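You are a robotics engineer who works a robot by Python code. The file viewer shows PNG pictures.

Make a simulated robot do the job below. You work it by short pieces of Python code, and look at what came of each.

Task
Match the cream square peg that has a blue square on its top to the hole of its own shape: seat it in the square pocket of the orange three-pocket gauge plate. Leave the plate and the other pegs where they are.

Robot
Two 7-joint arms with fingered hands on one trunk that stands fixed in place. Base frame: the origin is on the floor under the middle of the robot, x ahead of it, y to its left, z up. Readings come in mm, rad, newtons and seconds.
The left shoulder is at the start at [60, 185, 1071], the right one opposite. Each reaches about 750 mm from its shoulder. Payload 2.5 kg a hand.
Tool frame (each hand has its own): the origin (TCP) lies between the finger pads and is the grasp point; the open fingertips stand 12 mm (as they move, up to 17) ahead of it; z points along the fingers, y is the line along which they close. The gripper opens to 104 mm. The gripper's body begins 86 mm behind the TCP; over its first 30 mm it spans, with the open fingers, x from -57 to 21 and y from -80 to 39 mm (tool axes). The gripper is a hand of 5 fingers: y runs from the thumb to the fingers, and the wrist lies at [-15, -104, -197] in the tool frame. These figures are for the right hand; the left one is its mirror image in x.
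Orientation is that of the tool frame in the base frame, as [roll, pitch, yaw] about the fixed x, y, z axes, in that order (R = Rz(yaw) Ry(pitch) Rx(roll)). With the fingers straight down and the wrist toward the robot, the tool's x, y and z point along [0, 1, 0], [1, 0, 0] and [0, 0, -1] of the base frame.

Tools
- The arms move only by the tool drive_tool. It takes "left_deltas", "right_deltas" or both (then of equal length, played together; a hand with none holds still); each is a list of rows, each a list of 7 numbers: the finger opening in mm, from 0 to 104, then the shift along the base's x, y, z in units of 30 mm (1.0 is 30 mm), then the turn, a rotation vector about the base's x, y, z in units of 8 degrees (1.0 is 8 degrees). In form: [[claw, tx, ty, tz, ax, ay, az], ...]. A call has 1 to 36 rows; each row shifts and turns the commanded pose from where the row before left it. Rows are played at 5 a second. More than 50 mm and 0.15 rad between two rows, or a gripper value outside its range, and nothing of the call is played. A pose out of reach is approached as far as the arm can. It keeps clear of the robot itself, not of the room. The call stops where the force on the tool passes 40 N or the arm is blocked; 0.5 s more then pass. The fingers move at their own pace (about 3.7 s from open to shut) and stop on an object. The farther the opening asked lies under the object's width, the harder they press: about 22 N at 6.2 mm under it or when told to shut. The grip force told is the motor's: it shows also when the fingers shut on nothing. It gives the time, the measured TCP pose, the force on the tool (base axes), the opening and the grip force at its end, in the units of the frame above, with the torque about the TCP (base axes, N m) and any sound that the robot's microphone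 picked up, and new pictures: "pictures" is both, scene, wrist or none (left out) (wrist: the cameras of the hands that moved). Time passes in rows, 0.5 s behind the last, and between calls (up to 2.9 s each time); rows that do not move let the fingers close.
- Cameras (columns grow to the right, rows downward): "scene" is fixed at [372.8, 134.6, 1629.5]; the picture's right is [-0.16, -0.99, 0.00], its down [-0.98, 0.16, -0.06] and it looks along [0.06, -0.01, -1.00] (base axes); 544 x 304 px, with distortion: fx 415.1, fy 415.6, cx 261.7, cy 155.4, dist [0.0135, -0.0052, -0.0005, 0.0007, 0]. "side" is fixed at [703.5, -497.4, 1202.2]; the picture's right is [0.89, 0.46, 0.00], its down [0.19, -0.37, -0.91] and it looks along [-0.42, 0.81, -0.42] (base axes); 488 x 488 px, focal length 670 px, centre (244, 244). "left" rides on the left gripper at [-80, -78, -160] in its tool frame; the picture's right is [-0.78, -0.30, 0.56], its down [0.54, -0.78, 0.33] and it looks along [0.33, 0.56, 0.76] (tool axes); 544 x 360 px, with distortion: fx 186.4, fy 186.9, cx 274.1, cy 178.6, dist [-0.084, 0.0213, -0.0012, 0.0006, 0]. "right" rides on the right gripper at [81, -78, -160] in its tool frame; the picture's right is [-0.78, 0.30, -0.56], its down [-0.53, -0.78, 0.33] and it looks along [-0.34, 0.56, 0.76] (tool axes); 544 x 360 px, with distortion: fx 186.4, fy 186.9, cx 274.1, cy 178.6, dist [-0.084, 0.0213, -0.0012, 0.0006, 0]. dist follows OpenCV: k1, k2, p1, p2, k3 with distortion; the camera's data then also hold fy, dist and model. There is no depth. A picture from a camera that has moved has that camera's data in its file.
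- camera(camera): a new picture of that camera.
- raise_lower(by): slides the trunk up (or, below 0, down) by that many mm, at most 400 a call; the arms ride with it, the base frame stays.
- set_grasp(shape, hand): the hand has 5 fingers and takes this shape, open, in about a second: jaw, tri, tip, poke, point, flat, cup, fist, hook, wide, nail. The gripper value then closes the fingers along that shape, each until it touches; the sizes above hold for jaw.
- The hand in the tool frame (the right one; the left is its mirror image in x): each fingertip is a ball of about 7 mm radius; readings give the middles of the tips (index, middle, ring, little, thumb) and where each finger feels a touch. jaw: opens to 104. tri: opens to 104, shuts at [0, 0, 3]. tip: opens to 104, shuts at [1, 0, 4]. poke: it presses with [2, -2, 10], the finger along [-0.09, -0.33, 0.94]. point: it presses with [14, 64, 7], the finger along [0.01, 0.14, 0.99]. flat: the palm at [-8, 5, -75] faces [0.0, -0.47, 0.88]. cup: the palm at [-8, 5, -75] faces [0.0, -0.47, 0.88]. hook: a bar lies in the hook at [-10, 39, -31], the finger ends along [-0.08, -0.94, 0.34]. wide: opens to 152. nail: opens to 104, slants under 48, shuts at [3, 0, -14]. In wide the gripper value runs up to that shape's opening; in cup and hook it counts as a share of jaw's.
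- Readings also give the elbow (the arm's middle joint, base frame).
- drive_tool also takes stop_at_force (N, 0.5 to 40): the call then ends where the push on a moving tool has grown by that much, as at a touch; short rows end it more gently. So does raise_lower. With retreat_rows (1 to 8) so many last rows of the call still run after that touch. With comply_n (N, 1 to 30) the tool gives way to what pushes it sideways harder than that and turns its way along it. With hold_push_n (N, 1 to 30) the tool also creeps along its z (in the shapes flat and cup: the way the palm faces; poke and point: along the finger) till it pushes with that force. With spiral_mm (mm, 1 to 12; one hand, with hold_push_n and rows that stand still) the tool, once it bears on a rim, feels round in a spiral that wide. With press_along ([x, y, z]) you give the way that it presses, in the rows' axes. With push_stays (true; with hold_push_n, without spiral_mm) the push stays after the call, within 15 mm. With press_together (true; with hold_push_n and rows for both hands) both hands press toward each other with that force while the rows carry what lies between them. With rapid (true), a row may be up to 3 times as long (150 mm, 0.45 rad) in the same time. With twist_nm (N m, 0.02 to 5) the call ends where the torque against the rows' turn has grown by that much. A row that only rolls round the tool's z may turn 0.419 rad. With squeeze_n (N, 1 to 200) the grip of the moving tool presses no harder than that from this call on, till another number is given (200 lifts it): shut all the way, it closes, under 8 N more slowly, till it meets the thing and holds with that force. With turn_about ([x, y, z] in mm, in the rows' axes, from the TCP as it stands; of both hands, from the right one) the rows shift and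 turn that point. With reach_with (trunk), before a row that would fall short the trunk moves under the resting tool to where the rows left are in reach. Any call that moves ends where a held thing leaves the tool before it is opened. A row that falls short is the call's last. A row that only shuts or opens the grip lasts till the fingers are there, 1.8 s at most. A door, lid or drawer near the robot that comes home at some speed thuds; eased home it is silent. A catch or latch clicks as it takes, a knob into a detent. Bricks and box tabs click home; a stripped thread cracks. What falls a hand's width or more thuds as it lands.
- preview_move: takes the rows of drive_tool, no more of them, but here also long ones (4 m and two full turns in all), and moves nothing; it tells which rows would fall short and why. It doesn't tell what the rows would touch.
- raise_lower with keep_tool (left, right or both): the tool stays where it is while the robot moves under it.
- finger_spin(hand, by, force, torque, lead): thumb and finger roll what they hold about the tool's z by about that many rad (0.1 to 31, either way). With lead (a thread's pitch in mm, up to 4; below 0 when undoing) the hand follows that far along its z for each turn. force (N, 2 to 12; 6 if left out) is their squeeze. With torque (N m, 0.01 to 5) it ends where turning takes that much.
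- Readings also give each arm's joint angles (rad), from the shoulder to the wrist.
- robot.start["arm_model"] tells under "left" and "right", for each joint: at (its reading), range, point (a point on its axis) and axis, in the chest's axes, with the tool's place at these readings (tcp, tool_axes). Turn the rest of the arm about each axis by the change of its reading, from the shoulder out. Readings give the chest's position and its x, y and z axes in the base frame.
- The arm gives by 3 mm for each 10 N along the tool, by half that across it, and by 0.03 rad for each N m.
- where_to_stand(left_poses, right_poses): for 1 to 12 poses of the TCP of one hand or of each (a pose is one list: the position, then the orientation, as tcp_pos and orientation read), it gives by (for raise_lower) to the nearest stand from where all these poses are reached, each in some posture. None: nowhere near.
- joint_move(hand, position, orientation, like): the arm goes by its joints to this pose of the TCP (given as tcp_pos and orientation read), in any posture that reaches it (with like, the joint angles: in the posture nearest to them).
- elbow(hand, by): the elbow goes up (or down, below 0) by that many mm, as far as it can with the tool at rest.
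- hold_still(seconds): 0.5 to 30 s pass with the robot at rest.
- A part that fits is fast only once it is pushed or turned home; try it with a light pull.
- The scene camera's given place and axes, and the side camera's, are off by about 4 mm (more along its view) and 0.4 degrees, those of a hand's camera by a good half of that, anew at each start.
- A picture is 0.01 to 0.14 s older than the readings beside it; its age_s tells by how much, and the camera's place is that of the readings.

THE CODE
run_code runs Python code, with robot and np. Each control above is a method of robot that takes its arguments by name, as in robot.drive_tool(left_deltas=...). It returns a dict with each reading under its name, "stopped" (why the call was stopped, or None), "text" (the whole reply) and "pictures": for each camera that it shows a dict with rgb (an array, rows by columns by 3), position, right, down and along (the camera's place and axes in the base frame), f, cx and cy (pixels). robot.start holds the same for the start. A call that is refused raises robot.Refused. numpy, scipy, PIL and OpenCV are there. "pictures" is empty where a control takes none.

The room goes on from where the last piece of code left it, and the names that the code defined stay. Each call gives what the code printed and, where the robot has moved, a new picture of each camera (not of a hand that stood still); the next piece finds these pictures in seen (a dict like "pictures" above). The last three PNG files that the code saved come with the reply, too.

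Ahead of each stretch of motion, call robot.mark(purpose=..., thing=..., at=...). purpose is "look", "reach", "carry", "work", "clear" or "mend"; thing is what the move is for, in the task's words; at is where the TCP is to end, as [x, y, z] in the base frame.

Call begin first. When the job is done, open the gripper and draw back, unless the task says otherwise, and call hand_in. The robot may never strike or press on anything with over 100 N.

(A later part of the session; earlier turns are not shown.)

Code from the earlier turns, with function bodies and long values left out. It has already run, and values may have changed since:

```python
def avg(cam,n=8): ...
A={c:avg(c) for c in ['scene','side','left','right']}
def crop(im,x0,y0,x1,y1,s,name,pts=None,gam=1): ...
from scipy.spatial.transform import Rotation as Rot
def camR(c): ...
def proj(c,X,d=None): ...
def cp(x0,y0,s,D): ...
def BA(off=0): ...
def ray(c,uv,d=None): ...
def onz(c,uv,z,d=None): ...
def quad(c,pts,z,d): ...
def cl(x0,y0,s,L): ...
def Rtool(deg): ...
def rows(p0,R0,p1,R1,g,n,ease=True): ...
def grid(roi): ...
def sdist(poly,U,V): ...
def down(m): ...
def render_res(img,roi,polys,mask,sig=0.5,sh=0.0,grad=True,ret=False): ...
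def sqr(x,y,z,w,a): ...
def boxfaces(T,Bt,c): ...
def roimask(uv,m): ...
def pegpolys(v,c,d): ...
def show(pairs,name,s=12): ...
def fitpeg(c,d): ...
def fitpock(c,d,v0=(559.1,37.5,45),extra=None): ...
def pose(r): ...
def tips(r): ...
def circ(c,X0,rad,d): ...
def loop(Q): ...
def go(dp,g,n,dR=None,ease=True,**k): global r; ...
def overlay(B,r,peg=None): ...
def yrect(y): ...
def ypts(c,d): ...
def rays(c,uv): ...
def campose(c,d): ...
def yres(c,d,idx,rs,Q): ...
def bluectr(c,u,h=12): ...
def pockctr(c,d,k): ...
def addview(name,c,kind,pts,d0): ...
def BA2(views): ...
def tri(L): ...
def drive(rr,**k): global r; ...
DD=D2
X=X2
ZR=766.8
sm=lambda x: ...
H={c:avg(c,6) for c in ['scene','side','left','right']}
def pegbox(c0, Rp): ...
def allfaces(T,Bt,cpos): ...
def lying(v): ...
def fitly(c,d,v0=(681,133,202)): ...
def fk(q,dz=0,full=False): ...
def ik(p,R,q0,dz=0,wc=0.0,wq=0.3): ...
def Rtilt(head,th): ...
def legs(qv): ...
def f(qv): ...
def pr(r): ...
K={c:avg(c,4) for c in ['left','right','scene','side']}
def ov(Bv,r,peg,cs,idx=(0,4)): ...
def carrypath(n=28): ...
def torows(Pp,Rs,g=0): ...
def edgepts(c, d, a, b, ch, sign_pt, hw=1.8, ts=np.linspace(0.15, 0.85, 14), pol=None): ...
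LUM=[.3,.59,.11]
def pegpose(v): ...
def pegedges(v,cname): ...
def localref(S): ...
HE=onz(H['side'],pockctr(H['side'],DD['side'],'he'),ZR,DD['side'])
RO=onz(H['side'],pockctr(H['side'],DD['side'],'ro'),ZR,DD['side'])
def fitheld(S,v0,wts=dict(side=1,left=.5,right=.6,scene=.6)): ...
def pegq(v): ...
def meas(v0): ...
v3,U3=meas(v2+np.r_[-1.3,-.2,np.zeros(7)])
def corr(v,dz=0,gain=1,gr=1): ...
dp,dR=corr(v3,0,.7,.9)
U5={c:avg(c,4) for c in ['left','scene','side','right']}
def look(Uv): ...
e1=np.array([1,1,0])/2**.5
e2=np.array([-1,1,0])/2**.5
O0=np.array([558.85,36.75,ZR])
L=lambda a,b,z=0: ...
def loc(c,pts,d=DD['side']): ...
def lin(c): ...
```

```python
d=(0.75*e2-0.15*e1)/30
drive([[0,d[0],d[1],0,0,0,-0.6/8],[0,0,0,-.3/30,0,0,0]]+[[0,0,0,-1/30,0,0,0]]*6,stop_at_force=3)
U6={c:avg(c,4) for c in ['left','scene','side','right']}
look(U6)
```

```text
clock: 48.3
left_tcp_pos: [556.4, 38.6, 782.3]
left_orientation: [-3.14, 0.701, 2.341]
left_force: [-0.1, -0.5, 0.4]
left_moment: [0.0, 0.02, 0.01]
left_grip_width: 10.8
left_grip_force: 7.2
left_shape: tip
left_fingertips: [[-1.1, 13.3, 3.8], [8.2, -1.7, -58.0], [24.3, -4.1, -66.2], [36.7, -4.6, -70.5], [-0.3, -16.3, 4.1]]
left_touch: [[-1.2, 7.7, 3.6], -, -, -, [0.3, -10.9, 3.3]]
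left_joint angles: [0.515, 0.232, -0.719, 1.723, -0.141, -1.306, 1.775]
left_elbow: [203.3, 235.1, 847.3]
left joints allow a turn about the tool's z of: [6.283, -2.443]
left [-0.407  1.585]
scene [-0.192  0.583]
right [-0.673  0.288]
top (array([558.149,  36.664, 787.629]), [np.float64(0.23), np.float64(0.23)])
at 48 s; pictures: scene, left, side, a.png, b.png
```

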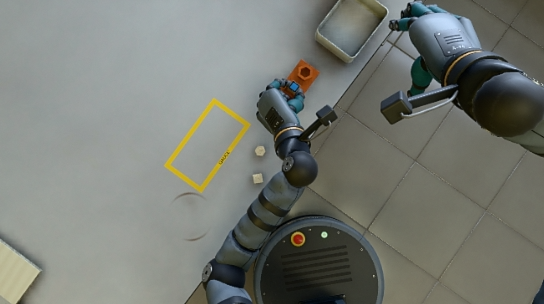

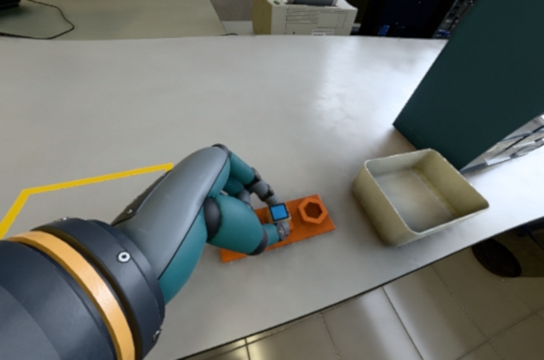

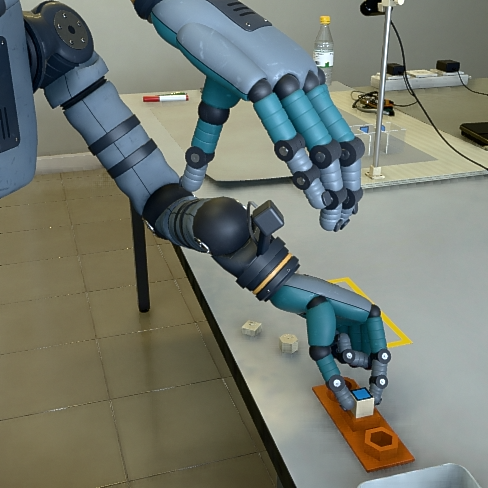

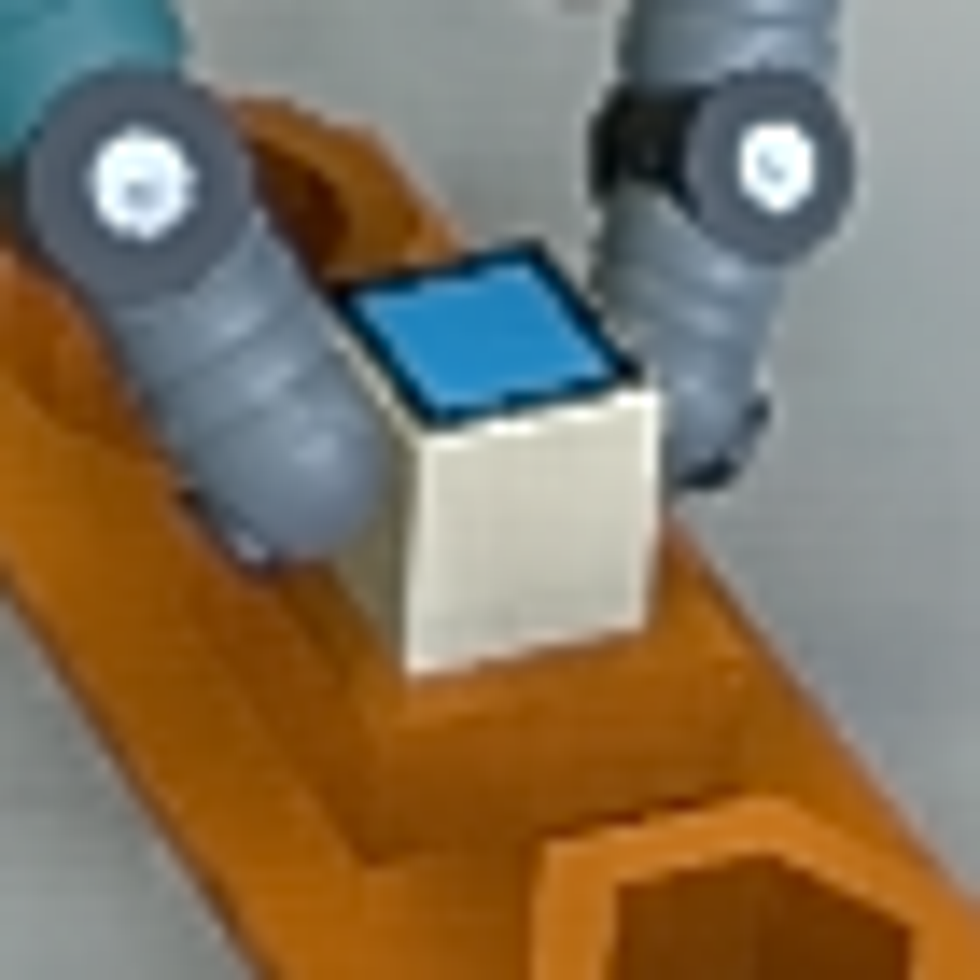

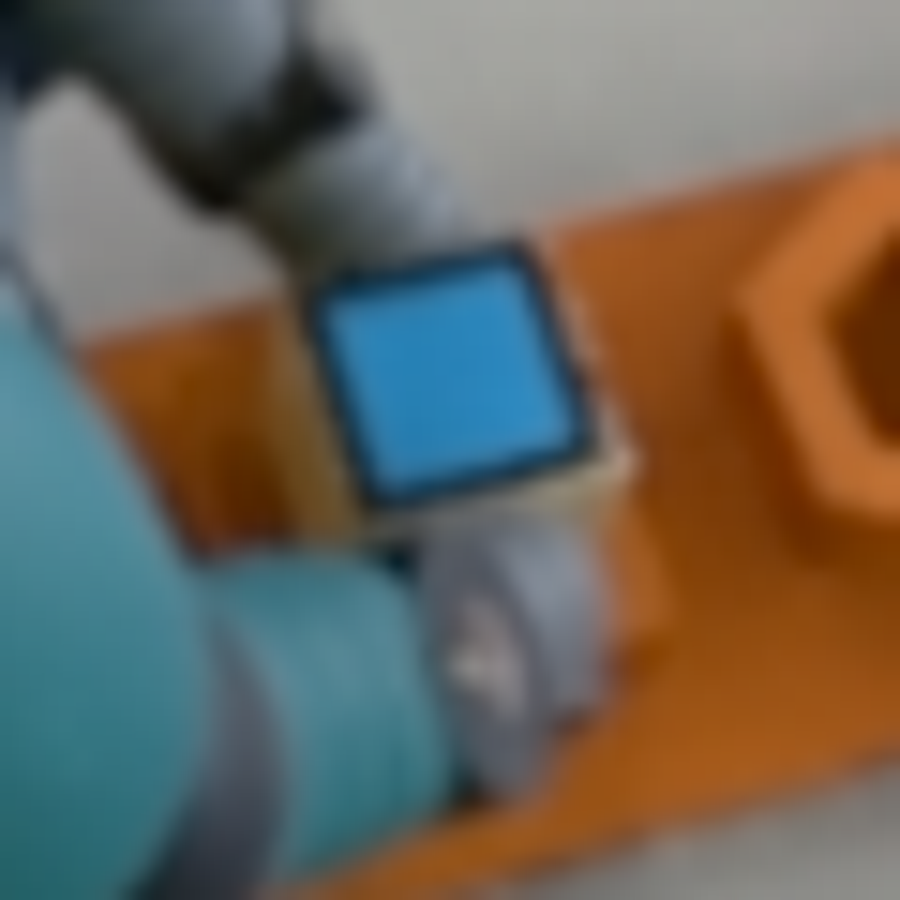

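```python
drive([[0,0.05/30,0,-1/30,0,0,0]]*10,stop_at_force=4)
U7={c:avg(c,4) for c in ['left','scene','side','right']}
look(U7)
```

```text
clock: 50.7
left_tcp_pos: [555.4, 38.6, 774.9]
left_orientation: [-3.141, 0.703, 2.343]
left_force: [-0.5, -0.2, 2.1]
left_moment: [-0.02, 0.03, 0.0]
left_grip_width: 12.4
left_grip_force: 7.5
left_shape: tip
left_fingertips: [[-1.1, 13.3, 3.8], [8.2, -1.7, -58.0], [24.3, -4.1, -66.2], [36.7, -4.6, -70.5], [-1.2, -15.4, 3.4]]
left_touch: [[-1.1, 8.4, 4.0], -, -, -, [-0.4, -11.1, 3.0]]
left_joint angles: [0.506, 0.23, -0.721, 1.705, -0.15, -1.286, 1.782]
left_elbow: [203.6, 234.9, 844.9]
left joints allow a turn about the tool's z of: [6.283, -2.443]
stopped in row 10 (left hand): the force on the tool changed by as much as was asked; the commanded pose now lies on the row's line, as far along as the tool got
left [-1.195  1.762]
scene [-0.085  0.635]
right [-0.679  0.363]
top (array([558.903,  37.055, 782.394]), [np.float64(0.29), np.float64(0.29)])
at 51 s; pictures: scene, left, side, a.png, b.png
```

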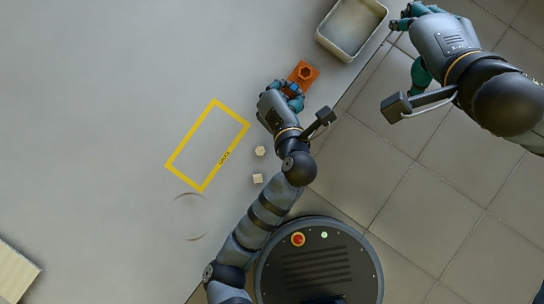

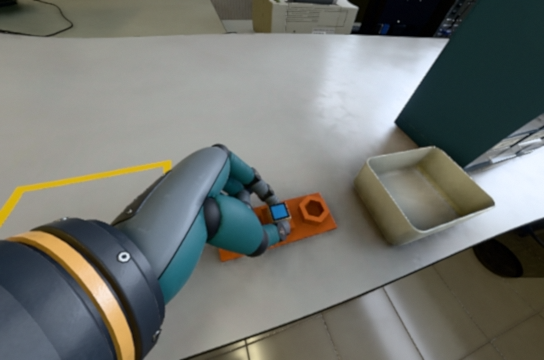

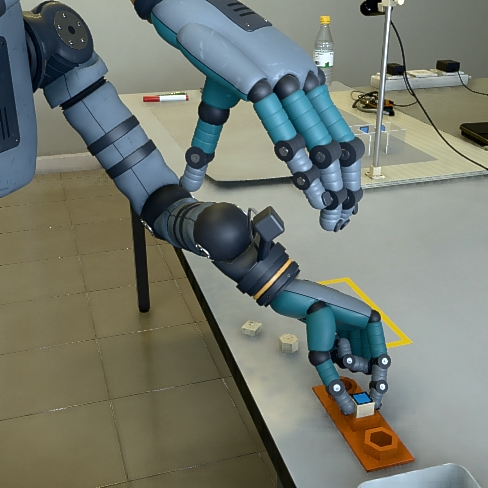

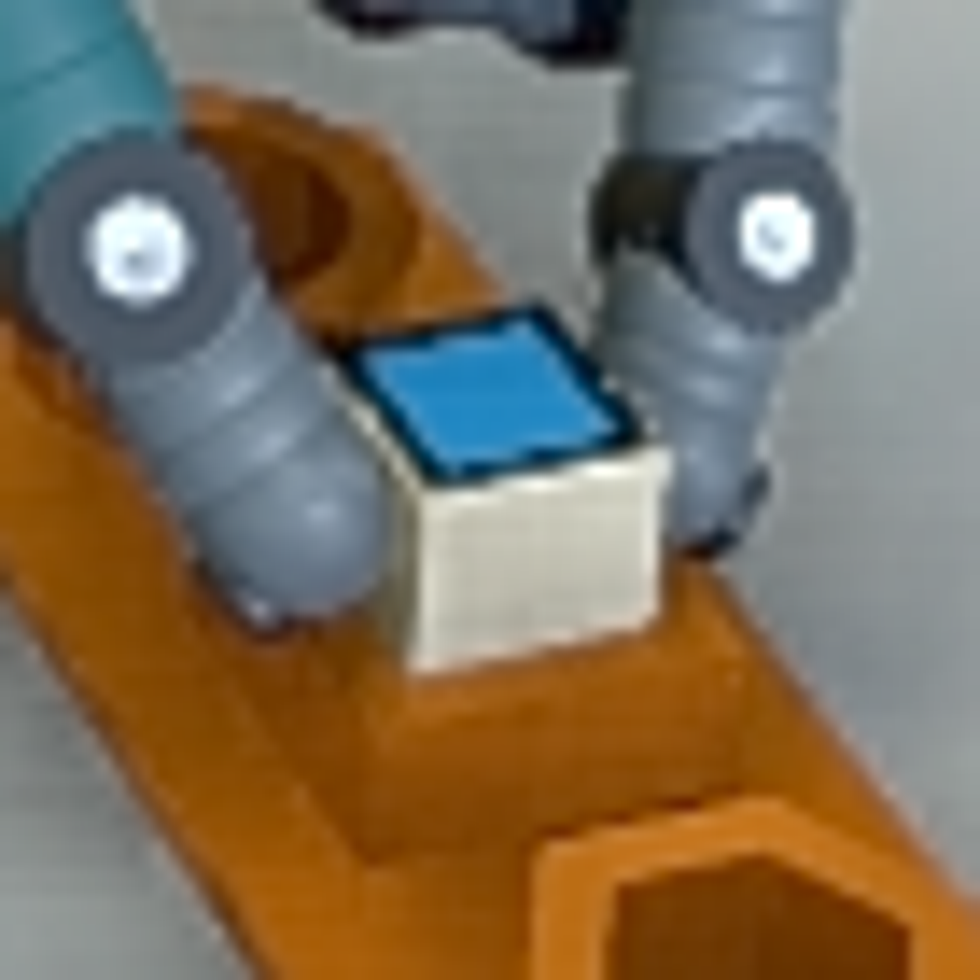

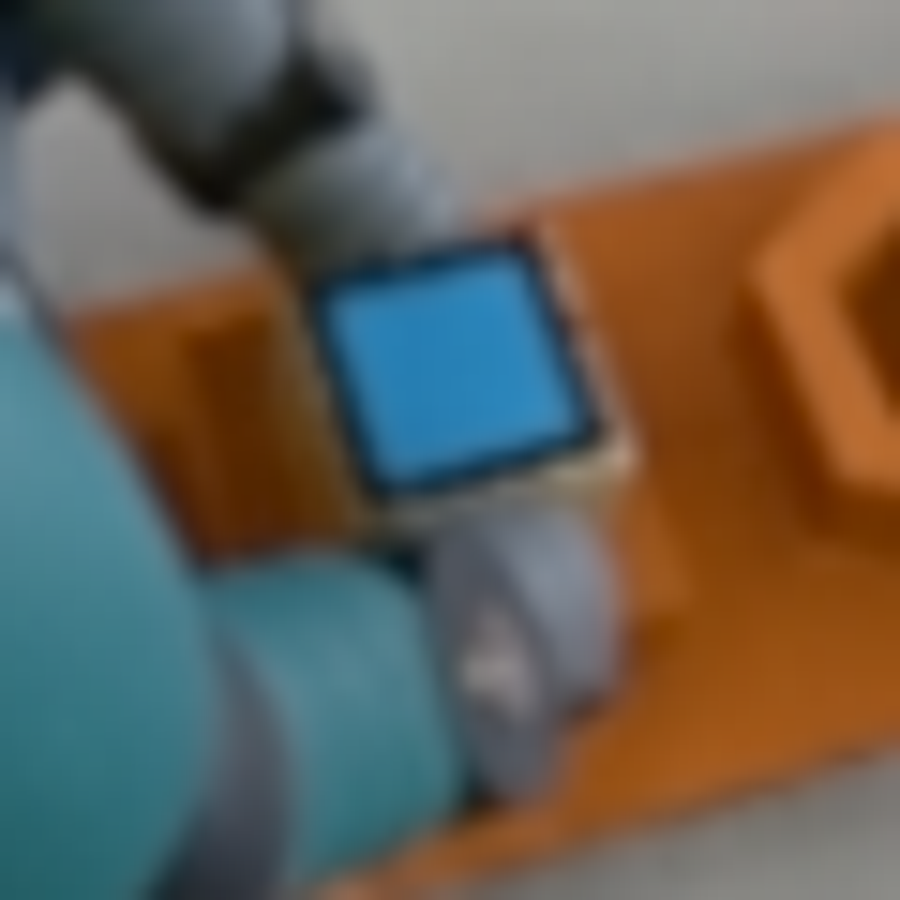

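```python
for nm,Sx in (('table',A),('rim',U5),('now',U7)):
    c=Sx['side']; x0=X['peg'] if nm=='table' else np.array([558.8,36.8,787])
    o=[ray(c,bluectr(c,proj(c,x0,DD['side'])[0],12),DD['side']),ray(Sx['scene'],bluectr(Sx['scene'],proj(Sx['scene'],x0,DD['scene'])[0],5),DD['scene'])]
    print(nm,tri(o))
c=H['side']
Ls=[proj(c,loop(sqr(558.85,36.75,z,w,44.9)),DD['side']) for z,w in ((ZR,19),(ZR-11.7,19),(ZR-11.7,29))]
im=c['rgb'].copy(); 
crop(np.clip(im[...,[0,0,0]]*2-100,0,255),335,395,405,470,13,'a.png',Ls)
crop(np.clip(im[...,[0,0,0]]*2-100,0,255),335,395,405,470,13,'b.png')
crop(K['left']['rgb'],320,10,490,120,6,'c.png',gam=.7)
```

```text
table (array([481.363, 268.74 , 778.122]), [np.float64(0.32), np.float64(0.32)])
rim (array([558.86 ,  36.407, 793.735]), [np.float64(0.32), np.float64(0.32)])
now (array([558.268,  37.568, 781.695]), [np.float64(0.21), np.float64(0.21)])
at 51 s; pictures: a.png, b.png, c.png
```

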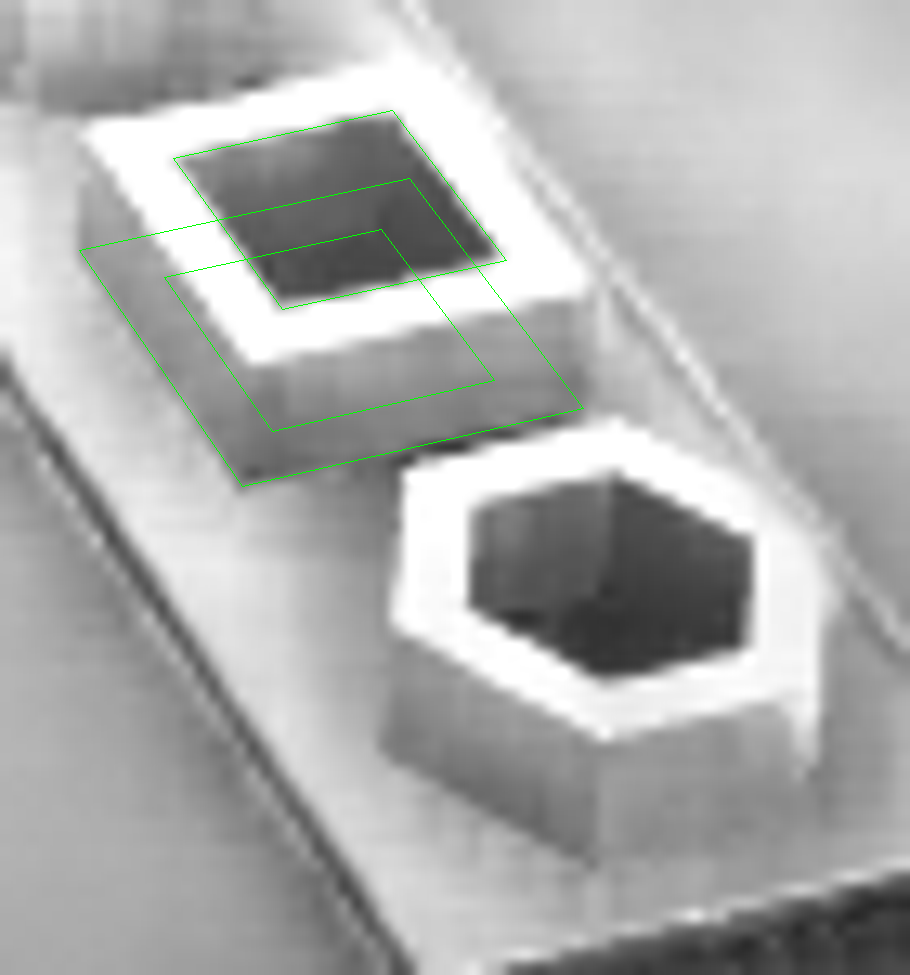

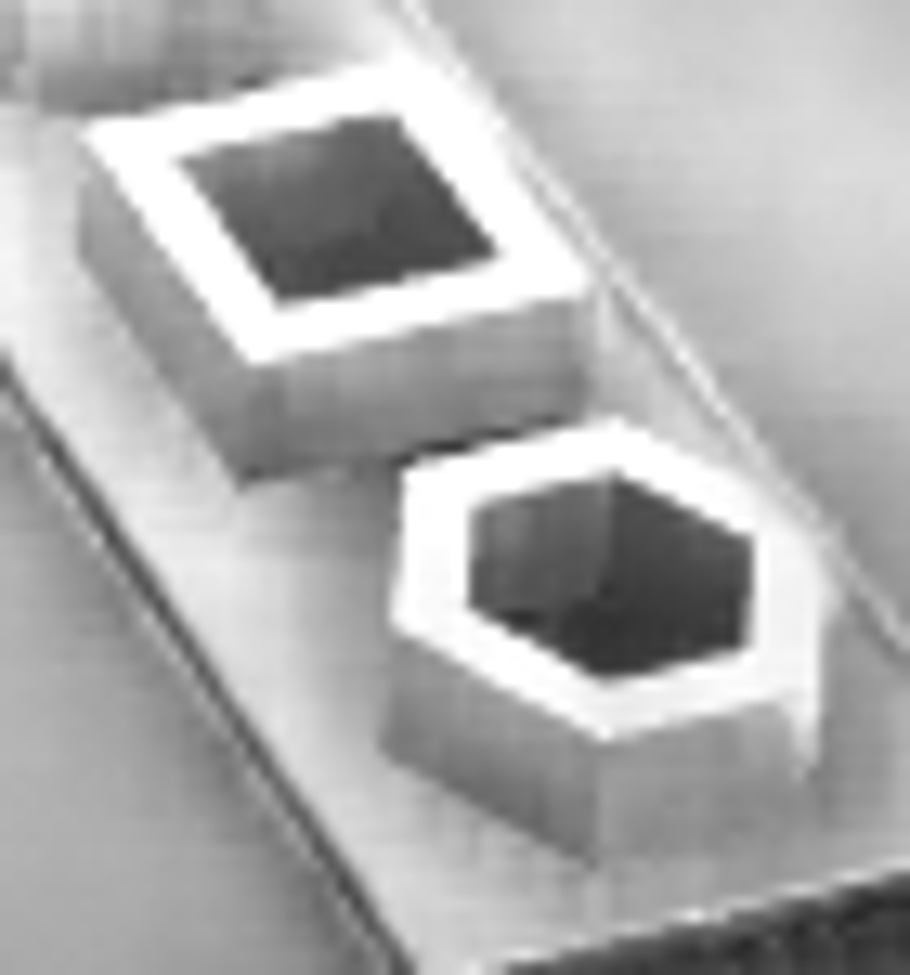

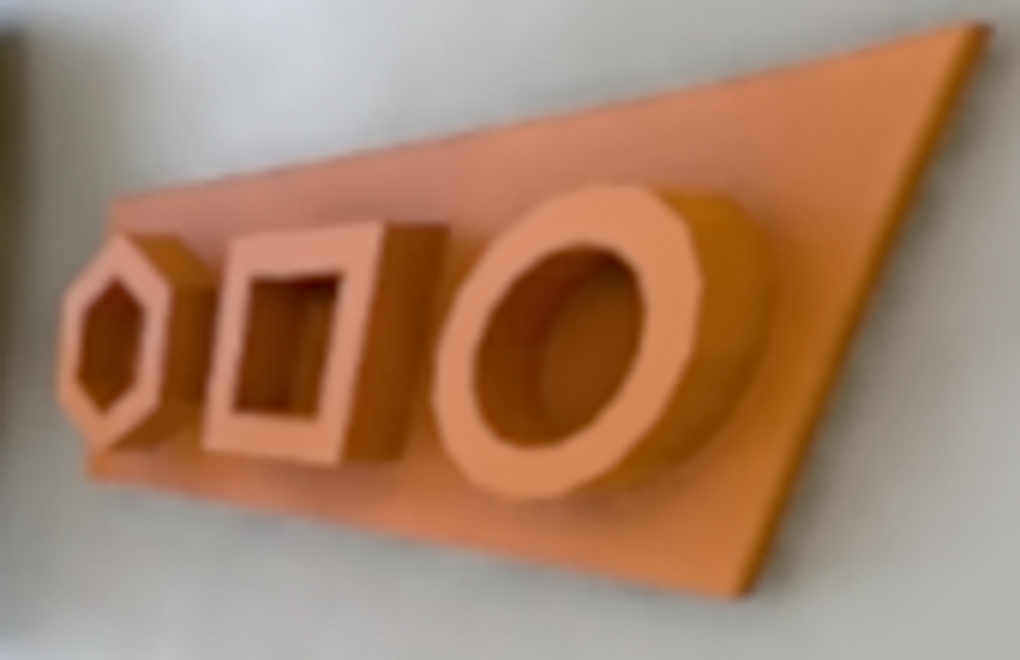

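```python
robot.mark(purpose='clear',thing='cream square peg with the blue square',at=[526.,149.,876.])
t=np.linspace(0,1,10); h=sm((t-.3)/.7); path=np.c_[-30*h,110*h,100*sm(t)]
rr=[[42,0,0,0,0,0,0]]+[[60]+list(d/30)+[0,0,0] for d in np.diff(path,axis=0)]
print(robot.preview_move(left_deltas=rr)['text'])
drive(rr)
F={c:avg(c,4) for c in ['left','scene','side','right']}
x0=np.array([558.8,36.8,782])
print(tri([ray(F[c],bluectr(F[c],proj(F[c],x0,DD[c])[0],h_),DD[c]) for c,h_ in (('side',12),('scene',5))]))
for k,o in (('he',HE),('ro',RO)): print(k,onz(F['side'],pockctr(F['side'],DD['side'],k),ZR,DD['side'])-o)
crop(F['side']['rgb'],230,300,430,480,5,'a.png')
crop(F['scene']['rgb'],230,50,340,200,6,'b.png')
```

```text
every row is in reach
left fingertips at the last pose, as now bent (base frame): [[538.0, 156.0, 874.0], [495.0, 179.0, 915.0], [481.0, 190.0, 910.0], [471.0, 199.0, 907.0], [517.0, 136.0, 874.0]]
clock: 54.1
left_tcp_pos: [526.4, 148.4, 875.6]
left_orientation: [-3.138, 0.703, 2.342]
left_force: [-0.5, -0.2, -0.1]
left_moment: [0.01, 0.0, -0.03]
left_grip_width: 58.4
left_grip_force: 0.1
left_shape: tip
left_fingertips: [[0.3, 36.2, 3.4], [8.0, -3.2, -47.3], [24.2, -7.0, -55.0], [36.0, -8.6, -61.9], [-0.5, -38.0, 3.2]]
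left_joint angles: [0.504, 0.518, -0.421, 2.1, 0.213, -1.524, 1.585]
left_elbow: [188.6, 311.9, 870.6]
left joints allow a turn about the tool's z of: [1.222, -1.571]
(array([558.026,  37.52 , 781.695]), [np.float64(0.22), np.float64(0.22)])
he [-0.947  0.371  0.   ]
ro [-0.306  0.97   0.   ]
at 54 s; pictures: scene, left, side, a.png, b.png
```

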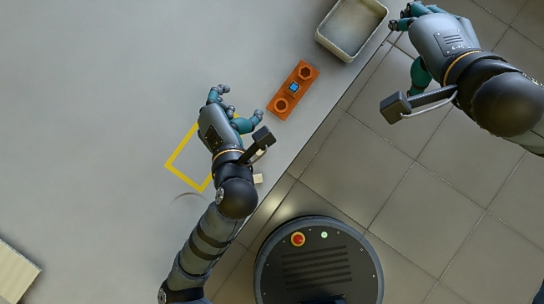

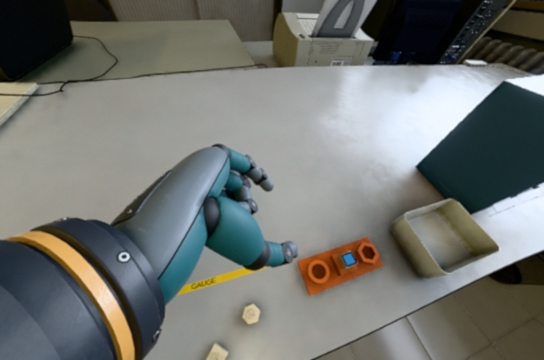

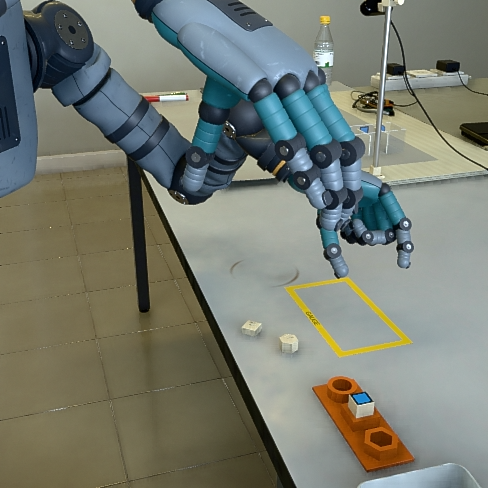

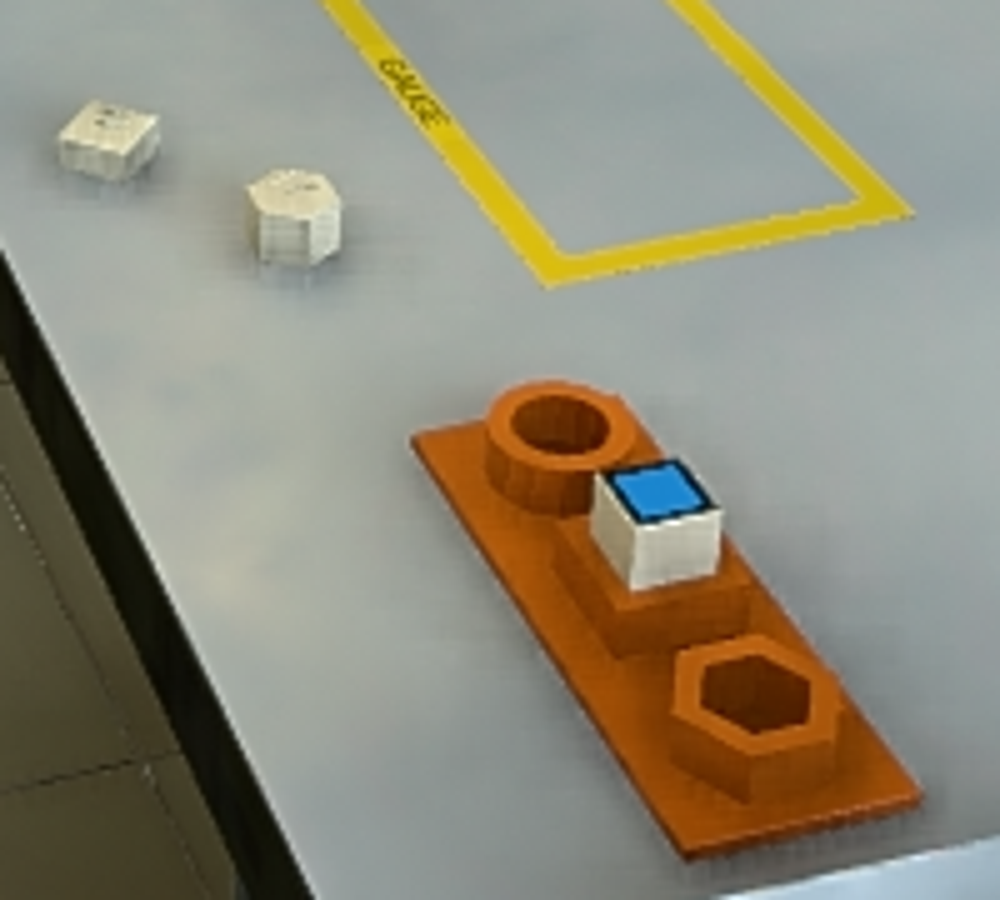

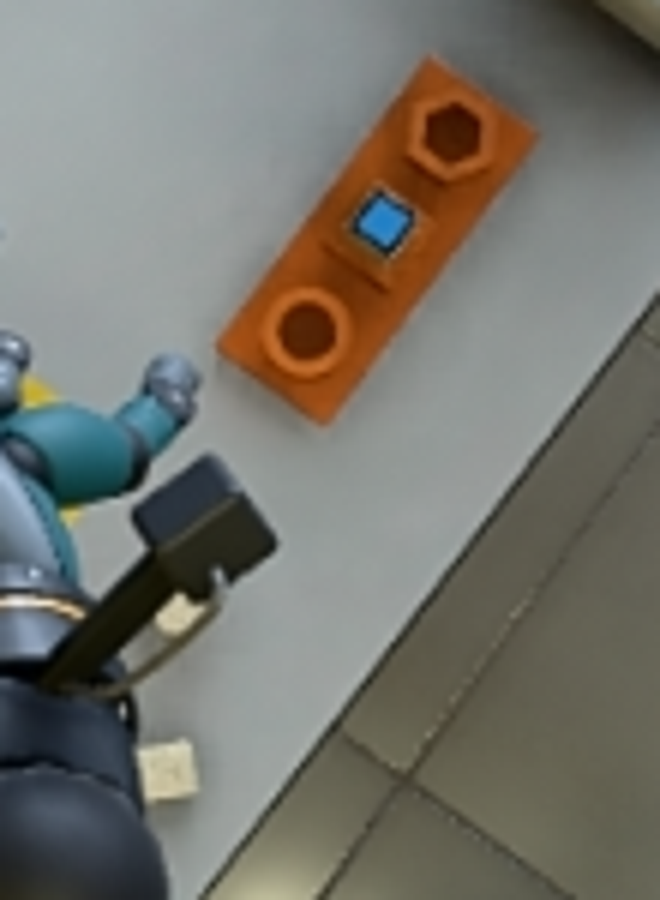

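Request:
hand_in()

```text
Handed in.
```

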